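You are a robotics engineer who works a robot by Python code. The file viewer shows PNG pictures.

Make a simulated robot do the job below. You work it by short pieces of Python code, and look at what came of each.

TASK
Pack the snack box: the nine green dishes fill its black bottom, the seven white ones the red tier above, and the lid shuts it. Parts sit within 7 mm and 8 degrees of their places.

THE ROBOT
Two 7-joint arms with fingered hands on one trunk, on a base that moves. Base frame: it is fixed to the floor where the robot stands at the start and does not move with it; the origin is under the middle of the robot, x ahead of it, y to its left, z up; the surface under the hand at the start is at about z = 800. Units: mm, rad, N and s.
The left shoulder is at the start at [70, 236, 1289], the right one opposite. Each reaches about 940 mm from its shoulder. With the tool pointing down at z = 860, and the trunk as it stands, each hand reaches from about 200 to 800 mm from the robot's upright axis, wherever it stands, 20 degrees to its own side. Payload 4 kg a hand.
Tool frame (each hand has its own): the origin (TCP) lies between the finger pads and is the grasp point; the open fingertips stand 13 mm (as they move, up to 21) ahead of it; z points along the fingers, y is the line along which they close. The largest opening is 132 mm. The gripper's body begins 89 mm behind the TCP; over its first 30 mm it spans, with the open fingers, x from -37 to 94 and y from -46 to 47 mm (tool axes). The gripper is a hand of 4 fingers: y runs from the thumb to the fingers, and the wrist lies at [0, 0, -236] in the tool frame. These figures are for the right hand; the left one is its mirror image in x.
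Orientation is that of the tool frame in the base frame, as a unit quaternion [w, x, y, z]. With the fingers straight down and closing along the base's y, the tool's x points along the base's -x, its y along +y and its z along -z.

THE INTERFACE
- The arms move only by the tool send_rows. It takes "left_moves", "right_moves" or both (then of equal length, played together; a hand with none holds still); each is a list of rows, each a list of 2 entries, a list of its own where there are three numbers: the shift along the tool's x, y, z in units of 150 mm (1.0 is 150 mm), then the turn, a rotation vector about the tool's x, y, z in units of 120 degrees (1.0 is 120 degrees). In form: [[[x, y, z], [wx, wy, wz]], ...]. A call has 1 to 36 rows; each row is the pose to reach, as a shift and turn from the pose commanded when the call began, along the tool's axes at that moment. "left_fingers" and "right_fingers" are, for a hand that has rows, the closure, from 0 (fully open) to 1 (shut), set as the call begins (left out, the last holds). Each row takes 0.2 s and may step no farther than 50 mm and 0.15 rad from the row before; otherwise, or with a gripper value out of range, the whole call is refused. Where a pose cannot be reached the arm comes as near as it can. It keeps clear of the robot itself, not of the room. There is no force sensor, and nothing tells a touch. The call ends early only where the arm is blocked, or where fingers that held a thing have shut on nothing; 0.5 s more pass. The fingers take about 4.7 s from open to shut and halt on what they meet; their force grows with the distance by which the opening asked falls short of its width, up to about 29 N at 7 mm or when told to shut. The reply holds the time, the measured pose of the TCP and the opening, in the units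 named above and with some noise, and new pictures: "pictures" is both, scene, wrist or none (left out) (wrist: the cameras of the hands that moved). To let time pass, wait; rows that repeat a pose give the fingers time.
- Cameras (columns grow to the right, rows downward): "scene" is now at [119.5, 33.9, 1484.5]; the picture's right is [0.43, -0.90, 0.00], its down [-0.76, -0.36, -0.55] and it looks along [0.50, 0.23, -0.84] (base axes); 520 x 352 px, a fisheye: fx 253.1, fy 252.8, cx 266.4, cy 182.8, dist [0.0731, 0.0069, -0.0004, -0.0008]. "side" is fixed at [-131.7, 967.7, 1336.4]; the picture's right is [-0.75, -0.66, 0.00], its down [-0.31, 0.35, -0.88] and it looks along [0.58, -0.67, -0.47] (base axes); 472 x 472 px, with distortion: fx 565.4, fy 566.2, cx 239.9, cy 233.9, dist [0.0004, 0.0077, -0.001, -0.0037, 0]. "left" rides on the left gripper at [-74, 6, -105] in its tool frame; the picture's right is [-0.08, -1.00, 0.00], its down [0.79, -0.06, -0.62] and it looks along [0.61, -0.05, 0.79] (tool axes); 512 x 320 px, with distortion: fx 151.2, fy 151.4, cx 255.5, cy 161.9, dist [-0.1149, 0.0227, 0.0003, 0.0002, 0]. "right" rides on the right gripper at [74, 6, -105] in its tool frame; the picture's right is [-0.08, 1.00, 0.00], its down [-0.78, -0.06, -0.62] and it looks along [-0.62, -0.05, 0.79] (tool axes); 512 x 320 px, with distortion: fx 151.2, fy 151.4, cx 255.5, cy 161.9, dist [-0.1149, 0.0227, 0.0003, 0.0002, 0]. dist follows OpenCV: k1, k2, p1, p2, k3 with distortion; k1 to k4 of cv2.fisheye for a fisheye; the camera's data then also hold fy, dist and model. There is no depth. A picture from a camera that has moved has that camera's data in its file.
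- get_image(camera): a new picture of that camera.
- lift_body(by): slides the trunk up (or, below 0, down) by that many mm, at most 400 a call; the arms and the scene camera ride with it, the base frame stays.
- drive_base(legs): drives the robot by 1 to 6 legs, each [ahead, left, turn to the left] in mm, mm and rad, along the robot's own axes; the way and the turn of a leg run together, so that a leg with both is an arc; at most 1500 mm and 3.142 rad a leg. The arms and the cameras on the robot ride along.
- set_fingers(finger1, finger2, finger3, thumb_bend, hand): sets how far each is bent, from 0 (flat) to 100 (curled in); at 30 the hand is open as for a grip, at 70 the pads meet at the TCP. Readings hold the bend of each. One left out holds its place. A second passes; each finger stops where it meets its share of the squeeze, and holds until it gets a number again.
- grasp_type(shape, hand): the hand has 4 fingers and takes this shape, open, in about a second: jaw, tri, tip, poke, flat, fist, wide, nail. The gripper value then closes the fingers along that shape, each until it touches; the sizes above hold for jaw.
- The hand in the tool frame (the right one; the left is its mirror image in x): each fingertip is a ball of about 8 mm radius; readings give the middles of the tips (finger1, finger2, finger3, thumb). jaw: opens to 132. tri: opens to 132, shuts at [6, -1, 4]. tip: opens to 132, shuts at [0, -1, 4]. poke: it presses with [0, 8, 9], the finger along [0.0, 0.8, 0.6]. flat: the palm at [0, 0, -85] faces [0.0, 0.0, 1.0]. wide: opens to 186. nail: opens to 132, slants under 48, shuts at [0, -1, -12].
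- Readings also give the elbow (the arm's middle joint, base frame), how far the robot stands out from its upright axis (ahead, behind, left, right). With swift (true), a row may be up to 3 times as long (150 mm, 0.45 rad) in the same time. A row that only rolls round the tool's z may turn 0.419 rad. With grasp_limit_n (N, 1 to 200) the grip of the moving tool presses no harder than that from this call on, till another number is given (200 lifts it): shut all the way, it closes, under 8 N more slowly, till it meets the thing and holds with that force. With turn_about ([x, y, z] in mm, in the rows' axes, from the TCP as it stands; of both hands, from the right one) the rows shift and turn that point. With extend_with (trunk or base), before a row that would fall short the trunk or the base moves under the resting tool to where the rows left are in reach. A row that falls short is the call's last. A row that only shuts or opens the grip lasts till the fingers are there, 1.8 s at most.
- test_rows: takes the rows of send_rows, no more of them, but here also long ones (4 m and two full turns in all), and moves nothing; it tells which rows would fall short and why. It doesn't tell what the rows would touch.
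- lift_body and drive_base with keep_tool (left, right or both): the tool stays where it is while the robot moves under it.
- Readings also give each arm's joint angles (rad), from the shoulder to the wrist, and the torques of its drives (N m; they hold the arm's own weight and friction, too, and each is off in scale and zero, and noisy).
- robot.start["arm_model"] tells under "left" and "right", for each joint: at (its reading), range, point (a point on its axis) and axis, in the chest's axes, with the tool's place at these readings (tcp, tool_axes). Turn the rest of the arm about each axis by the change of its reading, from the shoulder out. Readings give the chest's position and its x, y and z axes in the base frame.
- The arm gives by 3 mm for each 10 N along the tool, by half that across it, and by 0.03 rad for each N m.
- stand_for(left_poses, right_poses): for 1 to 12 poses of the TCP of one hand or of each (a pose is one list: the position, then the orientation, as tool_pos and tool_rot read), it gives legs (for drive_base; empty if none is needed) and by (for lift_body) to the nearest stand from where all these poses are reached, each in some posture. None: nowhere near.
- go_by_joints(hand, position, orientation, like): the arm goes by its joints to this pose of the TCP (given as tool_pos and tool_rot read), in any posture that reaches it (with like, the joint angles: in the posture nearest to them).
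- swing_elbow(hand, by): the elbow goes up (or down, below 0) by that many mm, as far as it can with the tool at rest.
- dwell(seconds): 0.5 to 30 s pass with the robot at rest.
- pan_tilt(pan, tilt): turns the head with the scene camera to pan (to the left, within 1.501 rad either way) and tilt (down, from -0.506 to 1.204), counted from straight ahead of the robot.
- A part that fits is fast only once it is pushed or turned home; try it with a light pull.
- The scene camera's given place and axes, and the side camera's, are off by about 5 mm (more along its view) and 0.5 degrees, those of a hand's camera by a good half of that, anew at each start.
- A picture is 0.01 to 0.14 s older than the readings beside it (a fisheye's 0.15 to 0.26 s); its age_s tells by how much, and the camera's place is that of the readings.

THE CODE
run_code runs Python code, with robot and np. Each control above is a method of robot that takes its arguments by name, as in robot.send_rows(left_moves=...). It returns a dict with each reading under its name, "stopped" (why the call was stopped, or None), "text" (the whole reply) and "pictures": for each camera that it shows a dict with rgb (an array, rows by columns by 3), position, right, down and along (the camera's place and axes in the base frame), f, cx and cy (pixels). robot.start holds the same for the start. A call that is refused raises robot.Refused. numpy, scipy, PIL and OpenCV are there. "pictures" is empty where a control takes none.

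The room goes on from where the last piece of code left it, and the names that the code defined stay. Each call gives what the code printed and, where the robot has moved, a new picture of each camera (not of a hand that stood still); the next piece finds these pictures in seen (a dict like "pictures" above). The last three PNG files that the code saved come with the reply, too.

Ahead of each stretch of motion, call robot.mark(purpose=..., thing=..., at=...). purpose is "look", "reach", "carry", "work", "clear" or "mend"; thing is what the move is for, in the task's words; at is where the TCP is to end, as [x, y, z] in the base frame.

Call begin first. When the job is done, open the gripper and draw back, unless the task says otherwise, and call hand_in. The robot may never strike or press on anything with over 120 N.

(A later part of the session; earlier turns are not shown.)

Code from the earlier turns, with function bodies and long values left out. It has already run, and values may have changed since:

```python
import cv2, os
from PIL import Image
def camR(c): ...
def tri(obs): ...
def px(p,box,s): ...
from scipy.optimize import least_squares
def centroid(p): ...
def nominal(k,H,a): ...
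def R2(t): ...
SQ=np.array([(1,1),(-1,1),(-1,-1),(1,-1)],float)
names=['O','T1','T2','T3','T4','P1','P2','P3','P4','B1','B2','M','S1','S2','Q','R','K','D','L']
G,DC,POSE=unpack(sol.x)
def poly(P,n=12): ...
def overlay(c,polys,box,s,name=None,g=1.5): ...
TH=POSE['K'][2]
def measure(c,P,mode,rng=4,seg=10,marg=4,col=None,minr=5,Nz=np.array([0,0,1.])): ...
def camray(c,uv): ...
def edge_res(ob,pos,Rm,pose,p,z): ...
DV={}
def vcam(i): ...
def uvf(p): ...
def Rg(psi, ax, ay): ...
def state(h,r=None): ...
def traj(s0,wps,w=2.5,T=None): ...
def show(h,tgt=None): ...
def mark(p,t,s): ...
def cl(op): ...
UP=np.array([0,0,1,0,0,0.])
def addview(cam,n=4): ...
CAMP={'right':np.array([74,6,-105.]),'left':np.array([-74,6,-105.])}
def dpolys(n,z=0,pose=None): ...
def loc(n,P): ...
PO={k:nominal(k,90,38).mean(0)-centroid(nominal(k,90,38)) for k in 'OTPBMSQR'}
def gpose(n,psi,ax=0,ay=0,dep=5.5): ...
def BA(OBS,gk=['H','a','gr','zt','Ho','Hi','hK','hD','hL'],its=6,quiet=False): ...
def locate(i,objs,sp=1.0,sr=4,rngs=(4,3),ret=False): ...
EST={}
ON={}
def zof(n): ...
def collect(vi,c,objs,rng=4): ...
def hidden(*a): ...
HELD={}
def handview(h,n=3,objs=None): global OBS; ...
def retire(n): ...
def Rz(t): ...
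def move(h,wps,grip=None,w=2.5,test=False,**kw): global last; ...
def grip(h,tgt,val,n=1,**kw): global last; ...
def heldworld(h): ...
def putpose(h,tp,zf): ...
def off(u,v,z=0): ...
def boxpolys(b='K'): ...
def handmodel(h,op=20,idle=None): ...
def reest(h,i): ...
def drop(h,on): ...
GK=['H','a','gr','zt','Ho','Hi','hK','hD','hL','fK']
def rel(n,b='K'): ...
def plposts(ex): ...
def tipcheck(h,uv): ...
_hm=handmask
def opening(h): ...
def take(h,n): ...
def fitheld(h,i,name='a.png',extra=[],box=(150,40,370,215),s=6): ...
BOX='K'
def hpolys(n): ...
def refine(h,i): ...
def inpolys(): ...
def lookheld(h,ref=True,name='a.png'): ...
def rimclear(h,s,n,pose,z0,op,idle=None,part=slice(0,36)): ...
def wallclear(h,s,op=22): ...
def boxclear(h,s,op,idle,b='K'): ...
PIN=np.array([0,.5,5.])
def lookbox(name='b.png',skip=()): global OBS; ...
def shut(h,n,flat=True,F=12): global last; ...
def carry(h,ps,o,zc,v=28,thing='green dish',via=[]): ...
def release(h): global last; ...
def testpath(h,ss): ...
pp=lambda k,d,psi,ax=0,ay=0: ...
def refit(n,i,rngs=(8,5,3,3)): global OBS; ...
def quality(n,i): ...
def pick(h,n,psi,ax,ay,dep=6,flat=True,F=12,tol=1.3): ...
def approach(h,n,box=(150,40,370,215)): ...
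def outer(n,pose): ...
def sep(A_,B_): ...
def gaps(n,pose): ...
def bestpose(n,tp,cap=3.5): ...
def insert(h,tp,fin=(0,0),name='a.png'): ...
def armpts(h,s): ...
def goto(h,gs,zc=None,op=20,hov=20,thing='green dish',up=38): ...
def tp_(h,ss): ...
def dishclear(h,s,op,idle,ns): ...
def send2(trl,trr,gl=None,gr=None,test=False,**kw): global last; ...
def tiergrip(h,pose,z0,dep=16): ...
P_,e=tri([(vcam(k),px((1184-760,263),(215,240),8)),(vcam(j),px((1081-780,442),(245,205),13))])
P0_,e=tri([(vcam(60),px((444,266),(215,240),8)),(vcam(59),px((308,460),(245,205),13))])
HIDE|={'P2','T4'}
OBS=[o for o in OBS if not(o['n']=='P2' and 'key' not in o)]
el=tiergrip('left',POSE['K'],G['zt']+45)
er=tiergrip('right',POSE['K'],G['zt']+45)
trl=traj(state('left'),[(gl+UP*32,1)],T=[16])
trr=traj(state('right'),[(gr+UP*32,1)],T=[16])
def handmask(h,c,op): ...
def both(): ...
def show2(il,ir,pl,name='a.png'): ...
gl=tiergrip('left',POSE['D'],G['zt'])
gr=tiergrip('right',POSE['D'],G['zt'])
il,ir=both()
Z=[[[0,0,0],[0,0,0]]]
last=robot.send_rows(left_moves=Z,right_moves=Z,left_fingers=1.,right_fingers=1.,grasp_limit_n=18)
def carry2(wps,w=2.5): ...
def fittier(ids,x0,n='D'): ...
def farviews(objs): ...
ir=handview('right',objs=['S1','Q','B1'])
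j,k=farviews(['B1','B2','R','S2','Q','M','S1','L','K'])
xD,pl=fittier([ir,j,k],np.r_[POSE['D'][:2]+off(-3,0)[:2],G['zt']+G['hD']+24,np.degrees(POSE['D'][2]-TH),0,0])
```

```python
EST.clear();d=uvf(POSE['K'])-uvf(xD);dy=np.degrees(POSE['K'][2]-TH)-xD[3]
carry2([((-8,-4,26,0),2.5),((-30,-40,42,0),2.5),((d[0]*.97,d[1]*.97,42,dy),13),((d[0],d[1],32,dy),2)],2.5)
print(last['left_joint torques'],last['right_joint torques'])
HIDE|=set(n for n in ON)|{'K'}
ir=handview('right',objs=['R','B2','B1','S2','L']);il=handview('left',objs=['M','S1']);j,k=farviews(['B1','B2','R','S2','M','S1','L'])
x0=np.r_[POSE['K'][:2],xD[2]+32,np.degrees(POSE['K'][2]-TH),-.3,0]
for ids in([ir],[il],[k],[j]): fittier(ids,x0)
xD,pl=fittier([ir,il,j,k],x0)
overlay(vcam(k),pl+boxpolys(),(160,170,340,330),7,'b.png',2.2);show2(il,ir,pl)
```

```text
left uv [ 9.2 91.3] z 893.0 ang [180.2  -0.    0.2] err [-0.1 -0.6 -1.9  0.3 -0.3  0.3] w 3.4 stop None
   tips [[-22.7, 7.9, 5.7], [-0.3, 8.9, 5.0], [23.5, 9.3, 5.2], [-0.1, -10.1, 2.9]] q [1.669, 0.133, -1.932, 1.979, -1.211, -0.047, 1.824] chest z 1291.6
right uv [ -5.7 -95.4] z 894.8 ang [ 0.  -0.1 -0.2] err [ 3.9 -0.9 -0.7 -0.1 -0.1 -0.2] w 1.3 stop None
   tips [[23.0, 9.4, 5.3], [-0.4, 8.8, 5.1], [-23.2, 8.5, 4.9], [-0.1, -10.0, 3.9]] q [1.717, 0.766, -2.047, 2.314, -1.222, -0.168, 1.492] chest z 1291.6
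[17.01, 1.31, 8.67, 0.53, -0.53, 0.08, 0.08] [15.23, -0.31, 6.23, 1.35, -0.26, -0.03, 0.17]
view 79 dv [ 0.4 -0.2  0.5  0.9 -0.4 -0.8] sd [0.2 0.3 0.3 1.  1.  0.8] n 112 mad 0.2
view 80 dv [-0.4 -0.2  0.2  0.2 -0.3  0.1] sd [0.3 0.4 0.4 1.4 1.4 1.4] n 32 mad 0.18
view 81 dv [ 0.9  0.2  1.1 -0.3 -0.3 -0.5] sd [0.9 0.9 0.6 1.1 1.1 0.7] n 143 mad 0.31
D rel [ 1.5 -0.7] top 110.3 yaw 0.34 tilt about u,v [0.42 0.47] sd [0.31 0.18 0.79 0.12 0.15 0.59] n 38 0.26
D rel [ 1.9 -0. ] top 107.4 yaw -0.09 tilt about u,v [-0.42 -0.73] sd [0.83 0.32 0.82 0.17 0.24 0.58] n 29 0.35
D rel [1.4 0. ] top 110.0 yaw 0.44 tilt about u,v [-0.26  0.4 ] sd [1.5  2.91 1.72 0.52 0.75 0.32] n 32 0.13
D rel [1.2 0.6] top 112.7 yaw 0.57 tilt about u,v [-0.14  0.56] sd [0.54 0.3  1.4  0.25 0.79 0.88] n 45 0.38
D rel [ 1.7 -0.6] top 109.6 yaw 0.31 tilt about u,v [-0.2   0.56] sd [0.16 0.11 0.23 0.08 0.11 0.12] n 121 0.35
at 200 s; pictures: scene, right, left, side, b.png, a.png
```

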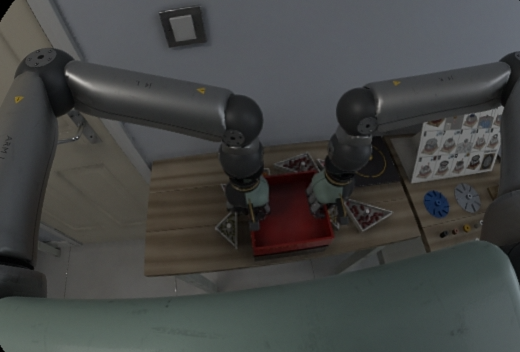

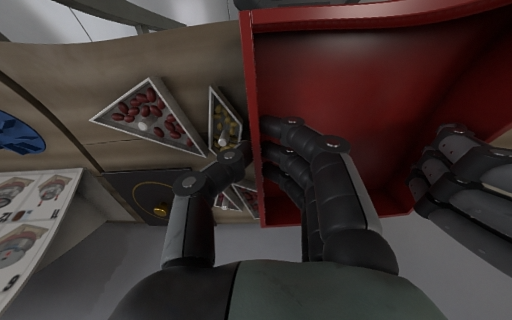

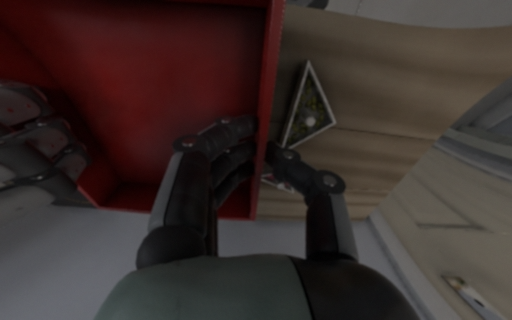

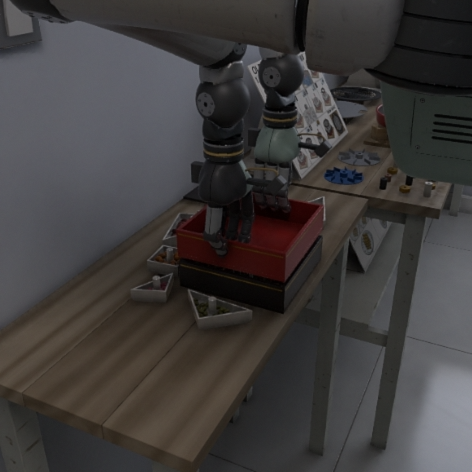

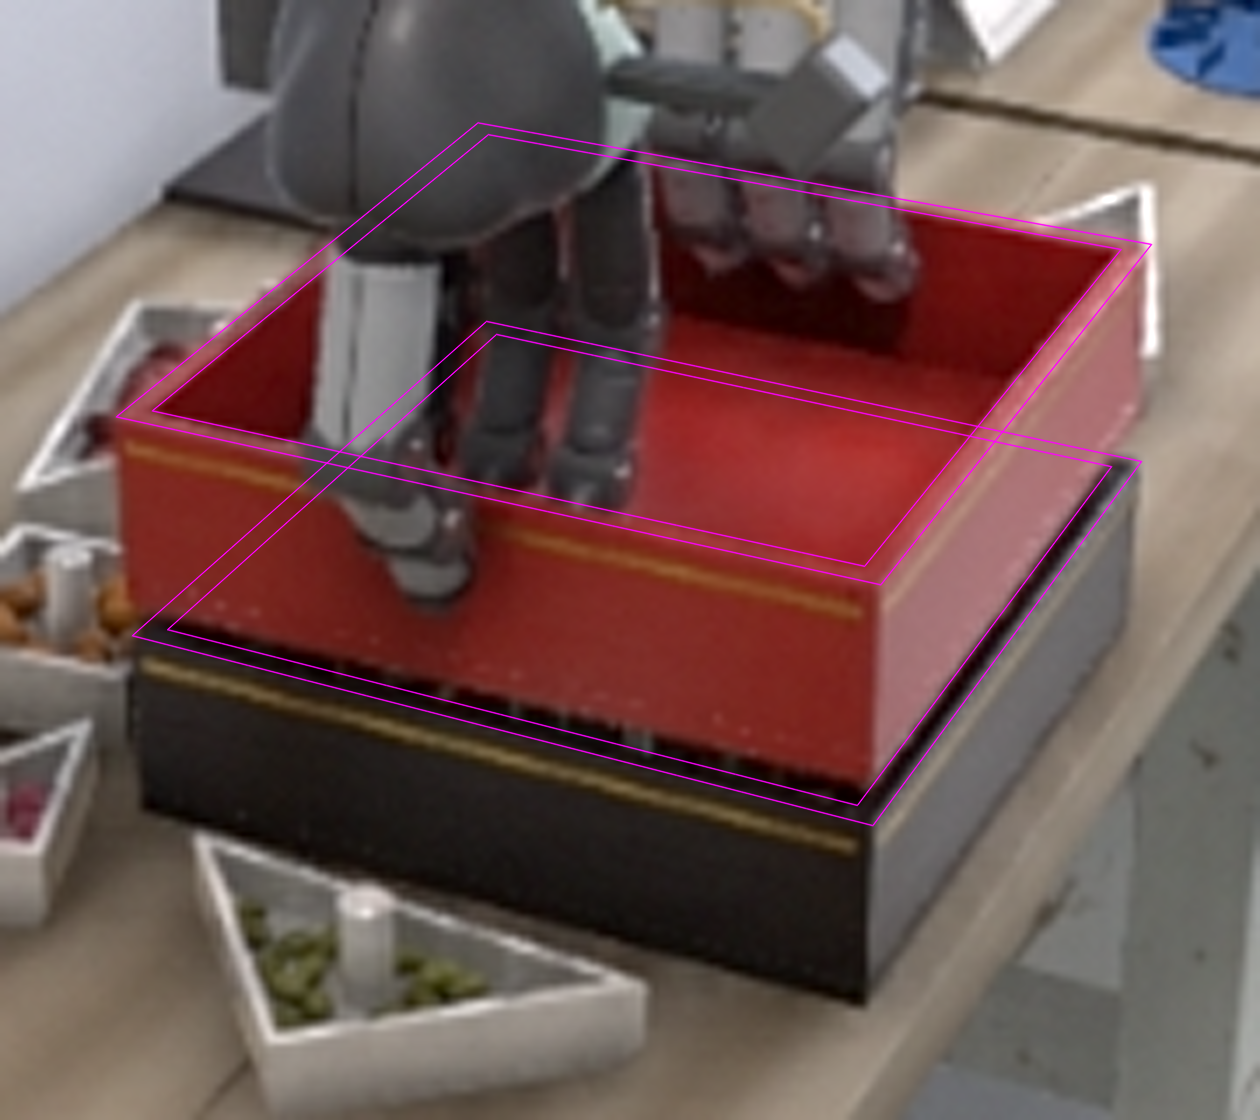

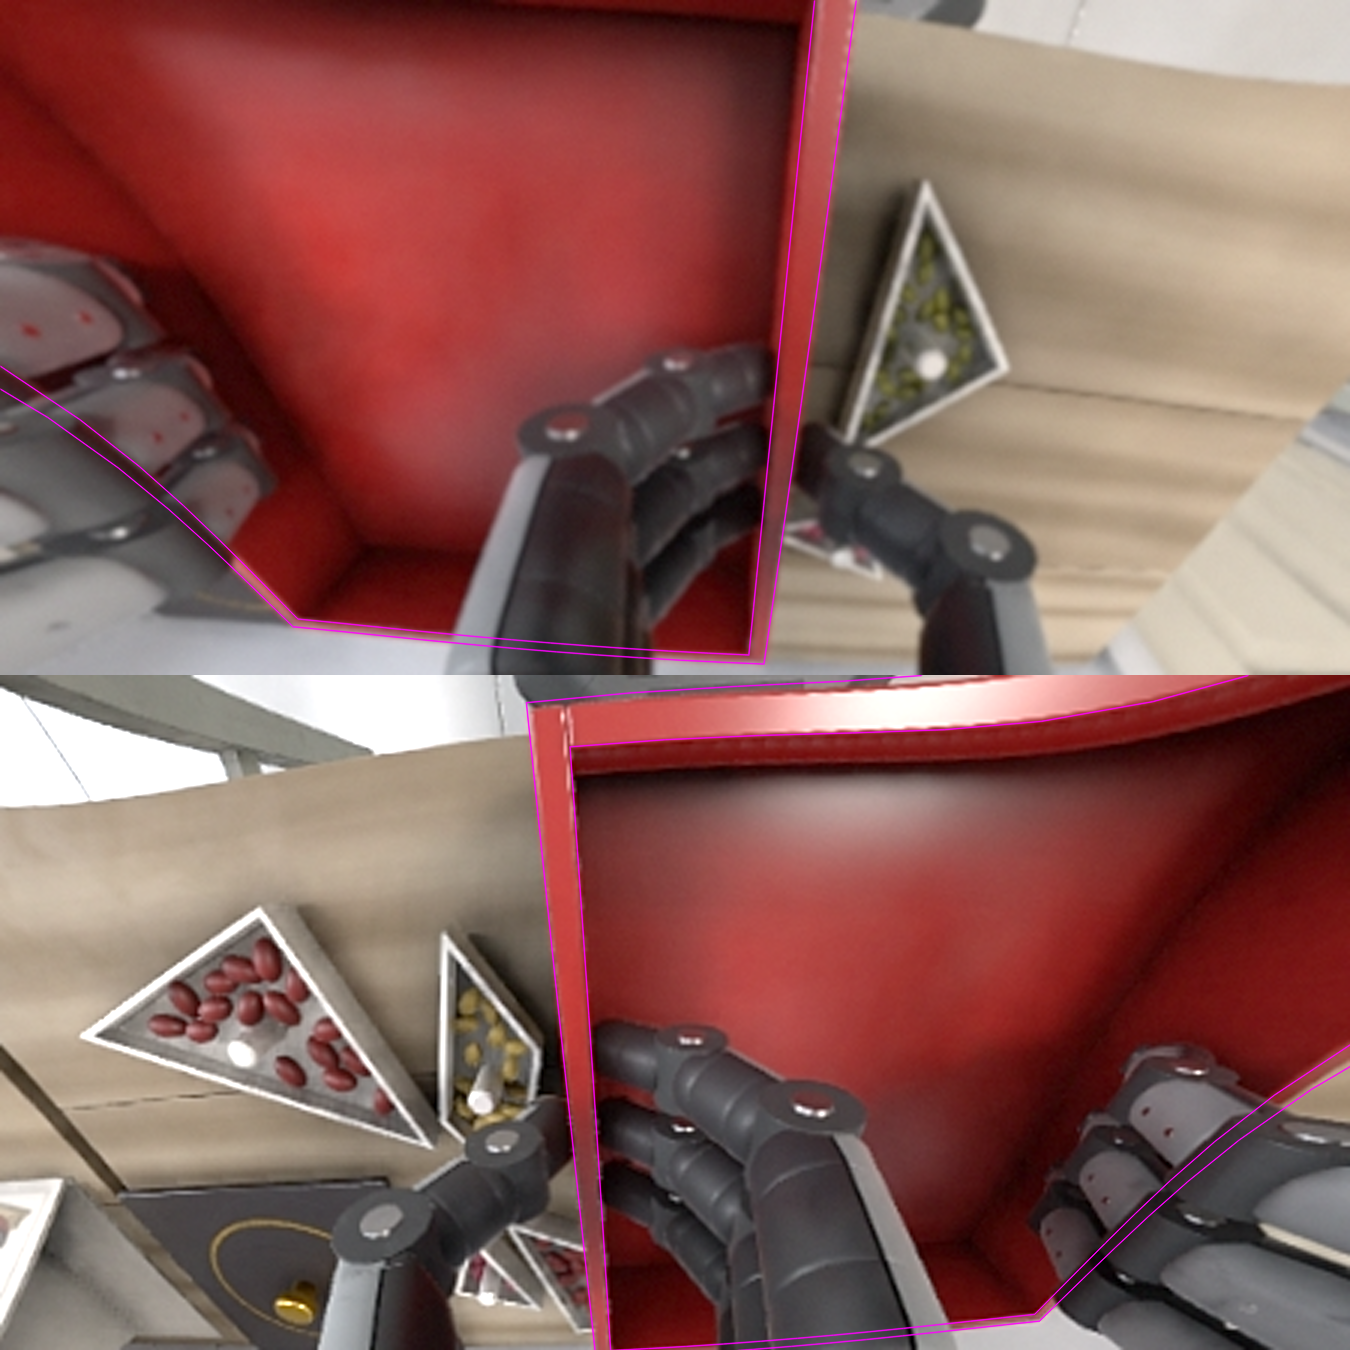

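```python
carry2([((-1.6,.4,-4,-.33),2),((-1.6,.4,-12,-.33),4)],2)
print(last['left_joint torques'],last['right_joint torques'])
ir=handview('right',objs=['R','B2','B1','S2','L']);il=handview('left',objs=['M','S1']);j,k=farviews(['B1','B2','R','S2','M','S1','L'])
x0=np.r_[POSE['K'][:2],G['zt']+98.5,np.degrees(POSE['K'][2]-TH),0,0]
for ids in([ir],[k]): fittier(ids,x0)
xD,pl=fittier([ir,il,j,k],x0)
overlay(vcam(k),[],(160,170,340,330),7,'b.png',2.2)
```

```text
left uv [ 7.9 91.2] z 884.9 ang [1.801e+02 1.000e-01 0.000e+00] err [-0.4 -0.1  4.5  0.2  0.1 -0.2] w 3.4 stop None
   tips [[-22.7, 7.9, 5.7], [-0.3, 8.9, 5.0], [23.5, 9.3, 5.2], [-0.1, -10.1, 2.9]] q [1.651, 0.131, -1.946, 1.967, -1.203, -0.066, 1.812] chest z 1290.9
right uv [ -8.1 -94.6] z 884.1 ang [ 0.  -0.1 -0.2] err [-0.2 -0.   0.8  0.3 -0.  -0. ] w 1.4 stop None
   tips [[23.0, 9.4, 5.3], [-0.6, 7.6, 4.6], [-23.0, 7.8, 5.1], [-0.1, -10.0, 3.9]] q [1.689, 0.759, -2.056, 2.302, -1.21, -0.197, 1.485] chest z 1290.9
[15.0, 0.46, 6.34, -0.43, 0.13, -0.15, 0.06] [13.52, -0.25, 6.19, 0.46, 0.44, -0.09, 0.1]
view 83 dv [ 1.3  0.2 -0.6 -1.  -1.5 -1.5] sd [0.2 0.3 0.3 1.  1.  0.8] n 114 mad 0.19
view 84 dv [-0.2 -0.   0.5  0.  -0.  -0.2] sd [0.3 0.3 0.4 1.4 1.4 1.4] n 36 mad 0.14
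view 85 dv [ 0.7  0.3  1.3  0.1 -0.4 -0.8] sd [0.9 0.9 0.6 1.1 1.1 0.7] n 144 mad 0.31
D rel [-0.3 -0.3] top 97.9 yaw -0.18 tilt about u,v [-1.32 -0.55] sd [0.23 0.15 0.33 0.12 0.13 0.27] n 43 0.32
D rel [ 1.4 -0. ] top 99.2 yaw 0.05 tilt about u,v [ 0.15 -0.41] sd [1.49 2.91 1.72 0.51 0.73 0.32] n 35 0.22
D rel [ 0.2 -0.2] top 100.5 yaw -0.28 tilt about u,v [0.1  0.12] sd [0.16 0.11 0.24 0.08 0.11 0.12] n 125 0.39
at 202 s; pictures: scene, right, left, side, b.png
```

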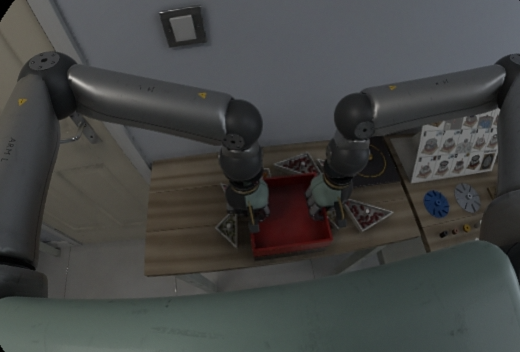

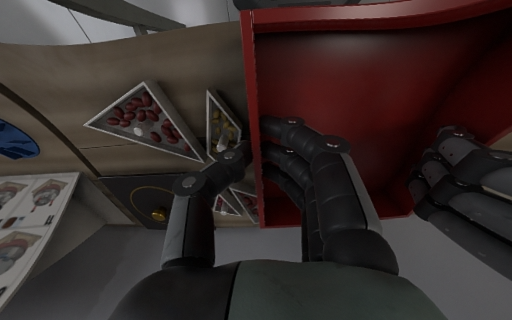

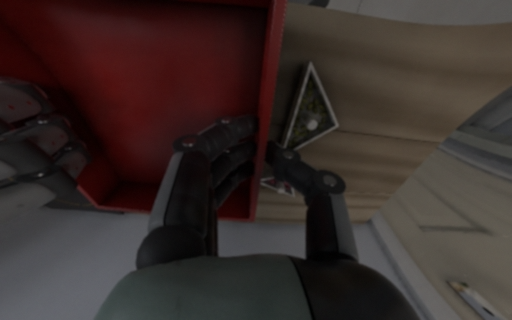

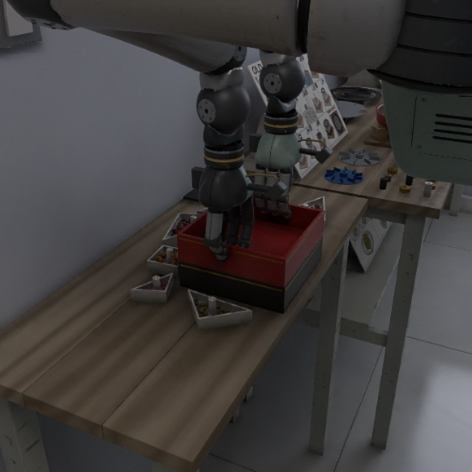

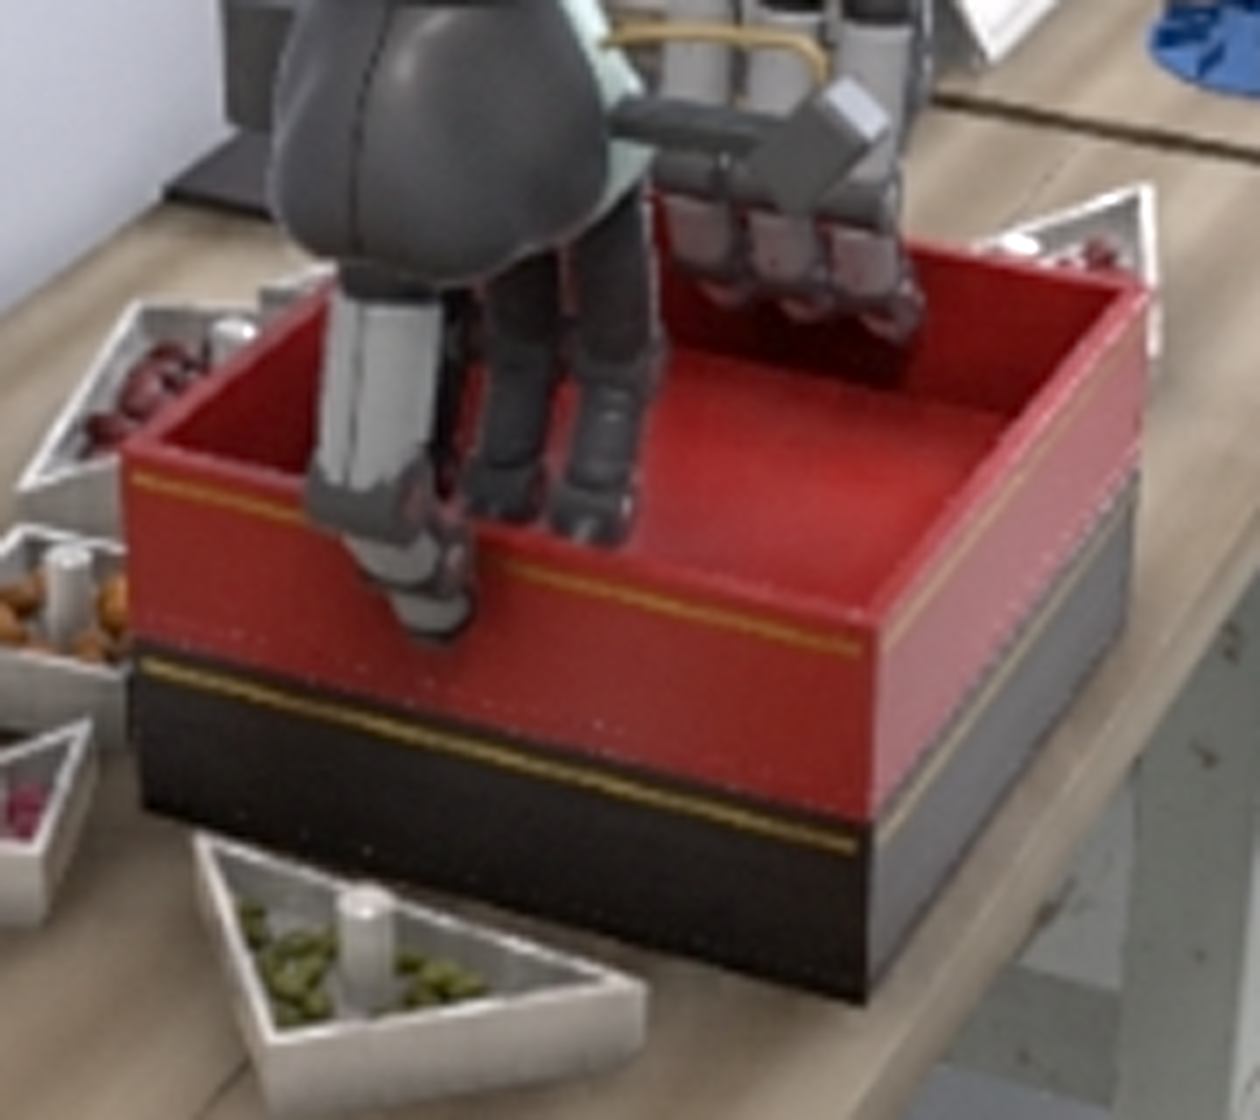

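```python
import inspect
print(G,GK,ON,HIDE,BOX,xD)
print({k:(uvf(v[:2]).round(1),round(np.degrees(v[2]-TH),1)) for k,v in POSE.items()})
print(last['text'])
```

```text
{'H': np.float64(90.17456137789996), 'a': np.float64(38.23135951371521), 'g': np.float64(1.040769952744956), 'zt': np.float64(801.7476767573502), 'h': np.float64(22.0), 'hp': 35, 'Ho': np.float64(96.28510135199423), 'Hi': np.float64(90.31760115354942), 'hK': np.float64(49.06222997362497), 'hD': np.float64(52.95662084021599), 'hL': np.float64(8.805866108150598), 'hk': np.float64(31.89678568631661), 'gr': np.float64(2.577465710738193), 'fK': np.float64(7.052716829234486), 'fD': 54.0, 'sD': 45.0} ['H', 'a', 'gr', 'zt', 'Ho', 'Hi', 'hK', 'hD', 'hL', 'fK'] {'P4': 'fK', 'T2': 'fK', 'T3': 'fK', 'T4': 'fK', 'P1': 'fK', 'P3': 'fK', 'T1': 'fK', 'P2': 'fK', 'O': 'fK'} {'P2', 'P3', 'T4', 'D', 'T3', 'K', 'P4', 'P1', 'O', 'T2', 'T1'} K [ 4.19300545e+02  2.91394175e+02  9.02212437e+02 -6.47896051e-01
  9.52611266e-02  1.17480129e-01]
{'O': (array([-2.1, -0.4]), np.float64(89.9)), 'T1': (array([-69.2,  -2.2]), np.float64(-182.1)), 'T2': (array([65.6, -3.9]), np.float64(-0.6)), 'T3': (array([ -0.8, -66.9]), np.float64(270.5)), 'T4': (array([ 0.2, 65.9]), np.float64(90.1)), 'P1': (array([56.1, 55.1]), np.float64(0.4)), 'P2': (array([-51.6,  55.7]), np.float64(89.0)), 'P3': (array([-58.3, -57.5]), np.float64(-181.0)), 'P4': (array([ 55.4, -57.1]), np.float64(268.9)), 'B1': (array([170.6, -88.4]), np.float64(150.3)), 'B2': (array([ -14.7, -239.6]), np.float64(-26.6)), 'M': (array([  2.4, 152. ]), np.float64(40.3)), 'S1': (array([114.6, 137.1]), np.float64(-25.6)), 'S2': (array([ 157.4, -167.8]), np.float64(112.3)), 'Q': (array([144.4,  45.7]), np.float64(-130.6)), 'R': (array([  18.1, -141.2]), np.float64(-194.6)), 'K': (array([-0.7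, -1.6]), np.float64(-0.4)), 'D': (array([178.3, 302. ]), np.float64(-0.4)), 'L': (array([ 173.7, -313.3]), np.float64(-0.5)), 'P4_11': (array([  30.3, -358.5]), np.float64(-114.9)), 'T2_17': (array([238.4, -16.5]), np.float64(-15.6)), 'T3_24': (array([ 233. , -165.7]), np.float64(-113.9)), 'T4_34': (array([ -67.1, -367.4]), np.float64(58.1)), 'P1_40': (array([ -2.7, 340. ]), np.float64(-63.8)), 'P1_41': (array([ 25.6, 349.4]), np.float64(-65.1)), 'P3_45': (array([201.1, 150.1]), np.float64(-189.3)), 'T1_51': (array([-62.7, 216.6]), np.float64(-58.3)), 'P2_57': (array([ 14.9, 251.8]), np.float64(-63.6)), 'O_63': (array([226.6,  59. ]), np.float64(75.4)), 'D_66': (array([178.4, 302.2]), np.float64(-0.3)), 'P2_70': (array([-57. ,  55.4]), np.float64(89.1)), 'D_76': (array([178.3, 302. ]), np.float64(-0.4))}
clock: 201.7
left_tool_pos: [402.0, 383.7, 889.9]
left_tool_rot: [0.001, 0.99, 0.138, 0.0]
left_grip_width: 3.4
left_shape: jaw
left_bend: [70.0, 70.0, 70.0, 69.0]
left_fingertips: [[-22.7, 7.9, 5.7], [-0.3, 8.9, 5.0], [23.5, 9.3, 5.2], [-0.1, -10.1, 2.9]]
left_joint angles: [1.651, 0.131, -1.946, 1.967, -1.203, -0.066, 1.812]
left_joint torques: [15.0, 0.46, 6.34, -0.43, 0.13, -0.15, 0.06]
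left_elbow: [368.6, 646.4, 1308.3]
right_tool_pos: [437.3, 199.6, 889.1]
right_tool_rot: [-0.002, -0.137, 0.991, -0.001]
right_grip_width: 1.4
right_shape: jaw
right_bend: [70.0, 70.0, 70.0, 70.0]
right_fingertips: [[23.0, 9.4, 5.3], [-0.6, 7.6, 4.6], [-23.0, 7.8, 5.1], [-0.1, -10.0, 3.9]]
right_joint angles: [1.689, 0.759, -2.056, 2.302, -1.21, -0.197, 1.485]
right_joint torques: [13.52, -0.25, 6.19, 0.46, 0.44, -0.09, 0.1]
right_elbow: [486.4, -56.2, 1305.7]
left joints allow a turn about the tool's z of: [5.061, -1.222]
right joints allow a turn about the tool's z of: [1.571, -4.538]
trunk travel left (down, up): [-768.0, 172.0]
robot x, y, heading: [37.8, 289.6, 0.274]
stands out: [484.0, 288.0, 325.0, 534.0]
chest position: [40.8, 289.7, 1290.9]
chest axes: [[0.9625, 0.2711, -0.0027], [-0.2711, 0.9625, 0.0009], [0.0028, -0.0002, 1.0]]
head pan, tilt: [-0.148, 1.049]
at 202 s; pictures: none, as the robot has not moved
```

```python
a=robot.get_image(camera='scene')['pictures']['scene'];b=robot.get_image(camera='side')['pictures']['side']
Image.fromarray(cv2.resize(a['rgb'][60:300,100:440],None,fx=4,fy=4,interpolation=cv2.INTER_CUBIC)).save('a.png')
Image.fromarray(cv2.resize(b['rgb'],None,fx=2.5,fy=2.5,interpolation=cv2.INTER_CUBIC)).save('b.png')
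```

```text
at 202 s; pictures: a.png, b.png
```

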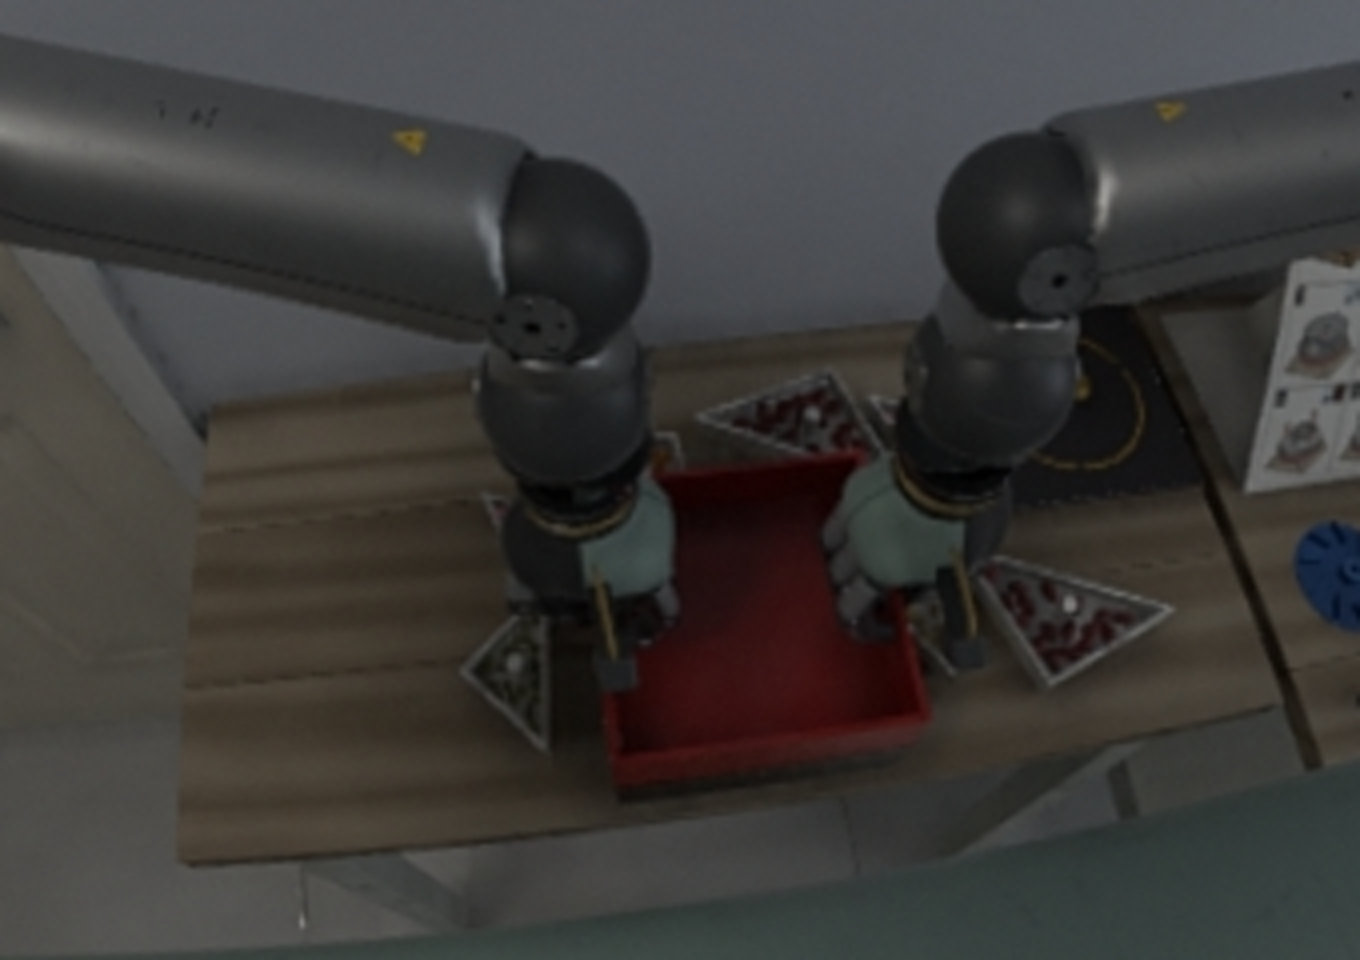

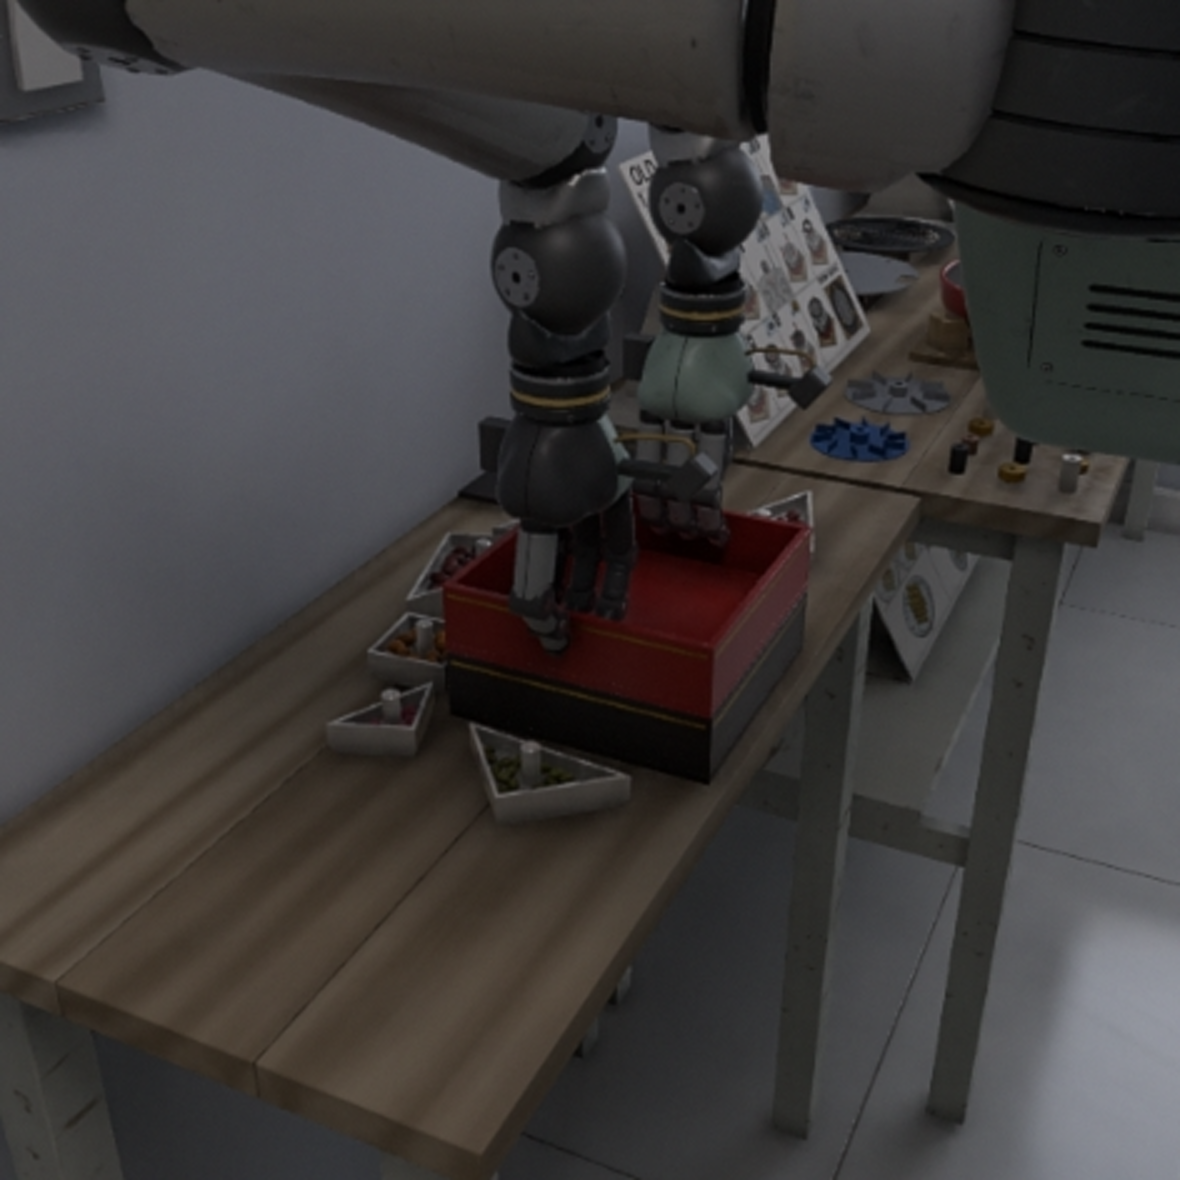

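```python
POSE['D']=np.array([xD[0],xD[1],TH+np.radians(xD[3])]);ON['D']='sD';G['sD']=47.5;G['fD']=58.0;BOX='D'
print(HELD.keys(),PO,names)
H_=90
SL={'Ba':('B',90,(0,0)),'Bb':('B',180,(0,0)),'M':('M',-90,(0,0)),'Sc':('S',-90,(0,0)),'Q':('Q',0,(0,0)),'Sk':('S',0,(45,45)),'R':('R',0,(-90,-90))}
def slot(nm,rot,sym=0,B=None):
    B=POSE['D'] if B is None else B;k,d,t=SL[nm];c=R2(np.radians(d))@centroid(nominal(k,90,38))+t
    return np.r_[B[:2]+R2(B[2]+np.radians(rot))@c,B[2]+np.radians(rot+d+sym)]
WH=['B1','B2','M','S1','S2','Q','R']
def vis(h,s,n):
    c=s[:3]+Rg(*s[3:])@(CAMP[h]-PIN);P=np.vstack([poly(dpolys(n)[0],8),np.r_[POSE[n][:2],G['zt']+30]]);top=zof('D')+G['hD']
    X=P+(c-P)*((top-P[:,2])/(c[2]-P[:,2]))[:,None];l=np.abs((X[:,:2]-POSE['D'][:2])@R2(POSE['D'][2])).max(1)>97
    return round(l[:-1].mean(),2),bool(l[-1])
for n,h in (('M','left'),('S1','left'),('Q','left'),('Q','right'),('R','right'),('B1','right'),('B2','right'),('S2','right')):
    print(n,h)
    for psi in range(-60,241,15):
        o=[]
        for ay in(0,-8):
            s=gpose(n,psi,6,ay,5.5);o.append((boxclear(h,s,20,2,'D').min(),boxclear(h,s,12,26,'D').min(),round(rimclear(h,s,n,POSE[n],G['zt'],17),1),dishclear(h,s,12,26,[m for m in WH if m!=n]),vis(h,s,n)))
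        if max(o[0][0],o[1][0])>6: print('  ',psi,*[' '.join(str(x) for x in q[:4])+' v%.2f%s |'%(q[4][0],'P' if q[4][1] else '-') for q in o])
```

```text
dict_keys([]) {'O': array([-1.14395739e-15,  2.34598621e-15]), 'T': array([-3.52083333e+00, -4.44089210e-16]), 'P': array([-1.81248609, -1.81248609]), 'B': array([0., 0.]), 'M': array([0., 0.]), 'S': array([0., 0.]), 'Q': array([0., 0.]), 'R': array([0., 0.])} ['O', 'T1', 'T2', 'T3', 'T4', 'P1', 'P2', 'P3', 'P4', 'B1', 'B2', 'M', 'S1', 'S2', 'Q', 'R', 'K', 'D', 'L']
M left
   -60 18.8 19.8 0.5 20.9 v1.00P | 9.7 9.7 0.4 19.0 v0.42P |
   -45 7.9 9.3 -1.4 39.1 v1.00P | 3.2 4.6 -1.5 38.1 v1.00P |
   45 8.7 10.1 -0.4 62.3 v1.00P | 13.5 14.9 -0.3 58.8 v1.00P |
   60 19.8 20.5 2.5 55.5 v1.00P | 25.7 26.6 2.6 52.3 v1.00P |
   75 22.9 22.9 6.4 50.3 v1.00P | 35.1 35.1 6.6 48.6 v1.00P |
   90 23.8 23.8 4.5 48.8 v1.00P | 28.1 26.6 4.4 49.0 v1.00P |
S1 left
   0 6.1 6.1 -1.4 31.8 v1.00P | 11.4 11.7 -1.5 31.5 v1.00P |
   15 10.9 10.9 -2.0 32.1 v1.00P | 19.7 19.7 -2.1 32.5 v1.00P |
   30 12.8 12.8 -1.9 34.0 v1.00P | 23.3 23.3 -1.9 35.1 v1.00P |
   45 15.0 15.0 -1.1 17.1 v1.00P | 26.6 26.6 -1.1 19.8 v1.00P |
   60 17.4 17.4 -0.6 9.7 v1.00P | 29.2 29.2 -0.5 12.9 v1.00P |
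   75 19.7 19.7 -0.7 9.9 v1.00P | 31.3 31.3 -0.7 13.1 v1.00P |
   90 10.1 10.1 -1.4 10.0 v1.00P | 14.4 12.9 -1.5 6.8 v1.00P |
   210 9.6 8.3 -2.1 4.6 v1.00P | 0.2 -0.9 -2.1 3.5 v1.00P |
   225 19.5 18.2 -2.0 9.2 v0.92P | 10.4 9.7 -2.1 8.4 v0.50P |
   240 19.8 19.8 -1.5 9.7 v0.62P | 8.8 8.8 -1.4 6.5 v0.00- |
Q left
   -30 10.3 11.2 5.1 31.6 v1.00P | 16.1 17.1 5.0 33.6 v1.00P |
   -15 15.7 15.7 3.2 15.7 v1.00P | 27.0 27.0 3.1 17.5 v1.00P |
   0 14.3 14.2 2.4 3.3 v1.00P | 23.4 22.4 2.4 5.3 v1.00P |
   15 0.6 0.8 2.6 9.7 v1.00P | 8.1 6.6 2.6 12.8 v1.00P |
   180 15.3 15.3 2.4 9.8 v0.44- | 5.5 5.6 2.4 13.1 v0.00- |
   195 15.5 15.5 2.6 10.7 v0.47P | 4.6 4.6 2.6 13.8 v0.00- |
   210 9.2 10.2 3.9 10.6 v0.56P | 3.0 3.4 3.9 7.5 v0.00- |
Q right
   -30 10.3 11.2 5.1 31.6 v0.56P | 16.1 17.1 5.0 33.6 v1.00P |
   -15 15.7 15.7 3.2 15.7 v0.47P | 27.0 27.0 3.1 17.5 v0.91P |
   0 14.3 14.2 2.4 3.3 v0.44- | 23.4 22.4 2.4 5.3 v0.91P |
   15 0.6 0.8 2.6 9.7 v0.53P | 8.1 6.6 2.6 12.8 v1.00P |
   180 15.3 15.3 2.4 9.8 v1.00P | 5.5 5.6 2.4 13.1 v1.00P |
   195 15.5 15.5 2.6 10.7 v1.00P | 4.6 4.6 2.6 13.8 v1.00P |
   210 9.2 10.2 3.9 10.6 v1.00P | 3.0 3.4 3.9 7.5 v1.00P |
R right
   90 10.0 10.0 6.3 27.9 v1.00P | 0.3 0.3 6.1 28.3 v1.00P |
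   105 11.8 11.8 2.5 21.3 v1.00P | 1.7 1.7 2.3 23.7 v1.00P |
   240 5.0 5.9 4.4 13.1 v0.34- | 10.8 11.8 4.4 16.1 v0.97P |
B1 right
   -60 22.1 23.2 8.8 43.7 v1.00P | 27.9 28.9 9.0 42.6 v1.00P |
   -45 24.7 24.7 13.1 38.9 v1.00P | 38.1 38.1 13.3 37.2 v1.00P |
   -30 22.3 22.3 16.4 27.0 v1.00P | 34.9 34.9 15.6 29.2 v1.00P |
   -15 22.0 22.0 13.4 22.6 v1.00P | 33.7 33.7 12.8 24.9 v1.00P |
   0 22.0 22.0 11.6 24.1 v1.00P | 33.7 33.7 11.3 26.2 v1.00P |
   15 19.5 24.9 9.9 22.9 v1.00P | 21.8 25.8 9.9 20.9 v1.00P |
   135 13.1 13.5 13.3 10.1 v1.00P | 6.0 7.5 13.7 13.3 v1.00P |
   150 27.2 27.1 16.3 -3.3 v1.00P | 17.6 18.1 16.8 -0.2 v1.00P |
   165 39.0 38.5 13.3 2.6 v1.00P | 27.8 27.5 13.1 4.0 v1.00P |
   180 40.4 40.4 9.0 -1.7 v1.00P | 26.3 26.3 8.8 -3.5 v1.00P |
   195 37.6 37.6 5.5 -1.3 v1.00P | 24.2 24.2 5.4 -3.0 v1.00P |
   210 35.1 35.1 3.0 11.6 v1.00P | 23.1 23.1 2.9 8.9 v1.00P |
   225 26.0 27.4 1.5 21.5 v1.00P | 21.3 22.8 1.4 19.9 v1.00P |
   240 17.6 19.4 1.0 31.2 v1.00P | 14.4 16.1 1.0 29.9 v1.00P |
B2 right
   -60 64.2 67.6 11.3 15.3 v1.00P | 66.3 75.6 11.4 18.2 v1.00P |
   -45 47.8 63.0 12.8 10.2 v1.00P | 49.6 63.6 13.1 13.5 v1.00P |
   -30 37.3 55.8 15.6 9.8 v1.00P | 38.7 56.3 16.1 12.9 v1.00P |
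   -15 33.3 53.9 14.2 10.5 v1.00P | 34.2 54.4 14.0 7.5 v1.00P |
   0 35.7 57.0 9.8 9.8 v1.00P | 35.3 56.6 9.6 6.6 v1.00P |
   15 33.4 53.9 6.2 10.2 v1.00P | 32.6 53.5 6.1 7.0 v1.00P |
   30 37.9 56.2 3.5 13.1 v1.00P | 36.7 55.9 3.4 10.3 v1.00P |
   45 49.0 63.9 1.8 21.4 v1.00P | 47.4 63.6 1.7 19.4 v1.00P |
   60 65.8 76.3 1.1 36.5 v1.00P | 64.1 76.0 1.0 35.2 v1.00P |
   75 87.4 92.6 1.3 56.0 v1.00P | 85.6 88.7 1.3 54.9 v1.00P |
   90 101.2 101.2 2.5 68.2 v1.00P | 84.2 84.2 2.6 65.5 v1.00P |
   105 98.1 98.1 4.8 61.6 v1.00P | 82.9 82.9 4.9 58.1 v1.00P |
   120 95.3 95.3 8.0 54.9 v1.00P | 81.9 81.9 8.2 51.8 v1.00P |
   135 91.8 92.8 12.2 49.7 v1.00P | 81.9 81.9 12.4 47.5 v1.00P |
   150 83.5 85.2 16.7 46.6 v1.00P | 80.2 82.0 16.3 45.4 v1.00P |
   165 78.3 80.2 13.9 45.5 v1.00P | 76.7 78.6 13.3 45.2 v1.00P |
   180 76.6 78.6 11.8 46.4 v1.00P | 76.8 78.7 11.5 47.2 v1.00P |
   195 78.6 80.5 10.4 49.4 v1.00P | 80.4 82.4 10.4 51.2 v1.00P |
   210 84.0 84.0 8.2 54.5 v1.00P | 87.5 89.2 8.2 57.1 v1.00P |
   225 70.6 70.6 6.8 61.2 v1.00P | 85.2 85.2 6.8 63.9 v1.00P |
   240 61.2 61.2 6.2 67.8 v1.00P | 78.4 78.4 6.2 69.1 v1.00P |
S2 right
   -60 25.9 25.9 -1.7 10.1 v1.00P | 40.7 40.7 -1.7 13.2 v1.00P |
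   -45 25.8 25.8 -2.0 12.9 v1.00P | 41.6 41.6 -2.1 12.2 v1.00P |
   -30 34.6 34.6 -2.0 -3.3 v1.00P | 48.2 48.2 -2.1 -0.2 v1.00P |
   -15 45.1 45.2 -2.1 2.6 v1.00P | 53.5 52.0 -2.1 4.0 v1.00P |
   0 30.1 30.6 -2.1 -1.7 v1.00P | 34.0 32.5 -2.1 -3.5 v1.00P |
   15 7.3 13.0 -1.7 -1.3 v1.00P | 9.6 13.6 -1.6 -3.0 v1.00P |
   75 13.6 18.9 -2.0 13.1 v1.00P | 11.7 17.2 -2.1 10.5 v1.00P |
   90 35.6 36.0 -2.0 10.2 v1.00P | 28.3 29.4 -2.1 7.0 v1.00P |
   105 49.4 49.3 -1.7 18.9 v1.00P | 39.3 39.5 -1.6 16.8 v1.00P |
   120 59.1 59.1 0.0 19.4 v1.00P | 45.2 45.2 0.1 19.0 v1.00P |
   135 56.2 56.2 -1.1 15.6 v1.00P | 41.5 41.5 -1.2 14.9 v1.00P |
   150 53.2 53.2 -2.0 12.2 v1.00P | 38.8 38.8 -2.0 11.7 v1.00P |
   165 50.5 50.5 -1.9 9.7 v1.00P | 37.5 37.5 -2.0 9.4 v1.00P |
   180 48.0 48.0 -1.2 8.2 v1.00P | 37.8 37.8 -1.2 8.0 v1.00P |
   195 40.3 41.4 -0.6 7.7 v1.00P | 34.9 36.2 -0.6 7.7 v1.00P |
   210 30.9 32.7 -0.6 8.1 v1.00P | 28.3 30.2 -0.7 8.2 v1.00P |
   225 28.2 30.2 -1.2 9.6 v1.00P | 29.5 31.4 -1.3 9.9 v1.00P |
   240 33.5 35.1 -1.9 12.1 v1.00P | 37.9 39.4 -2.0 12.5 v1.00P |
at 202 s; pictures: none, as the robot has not moved
```

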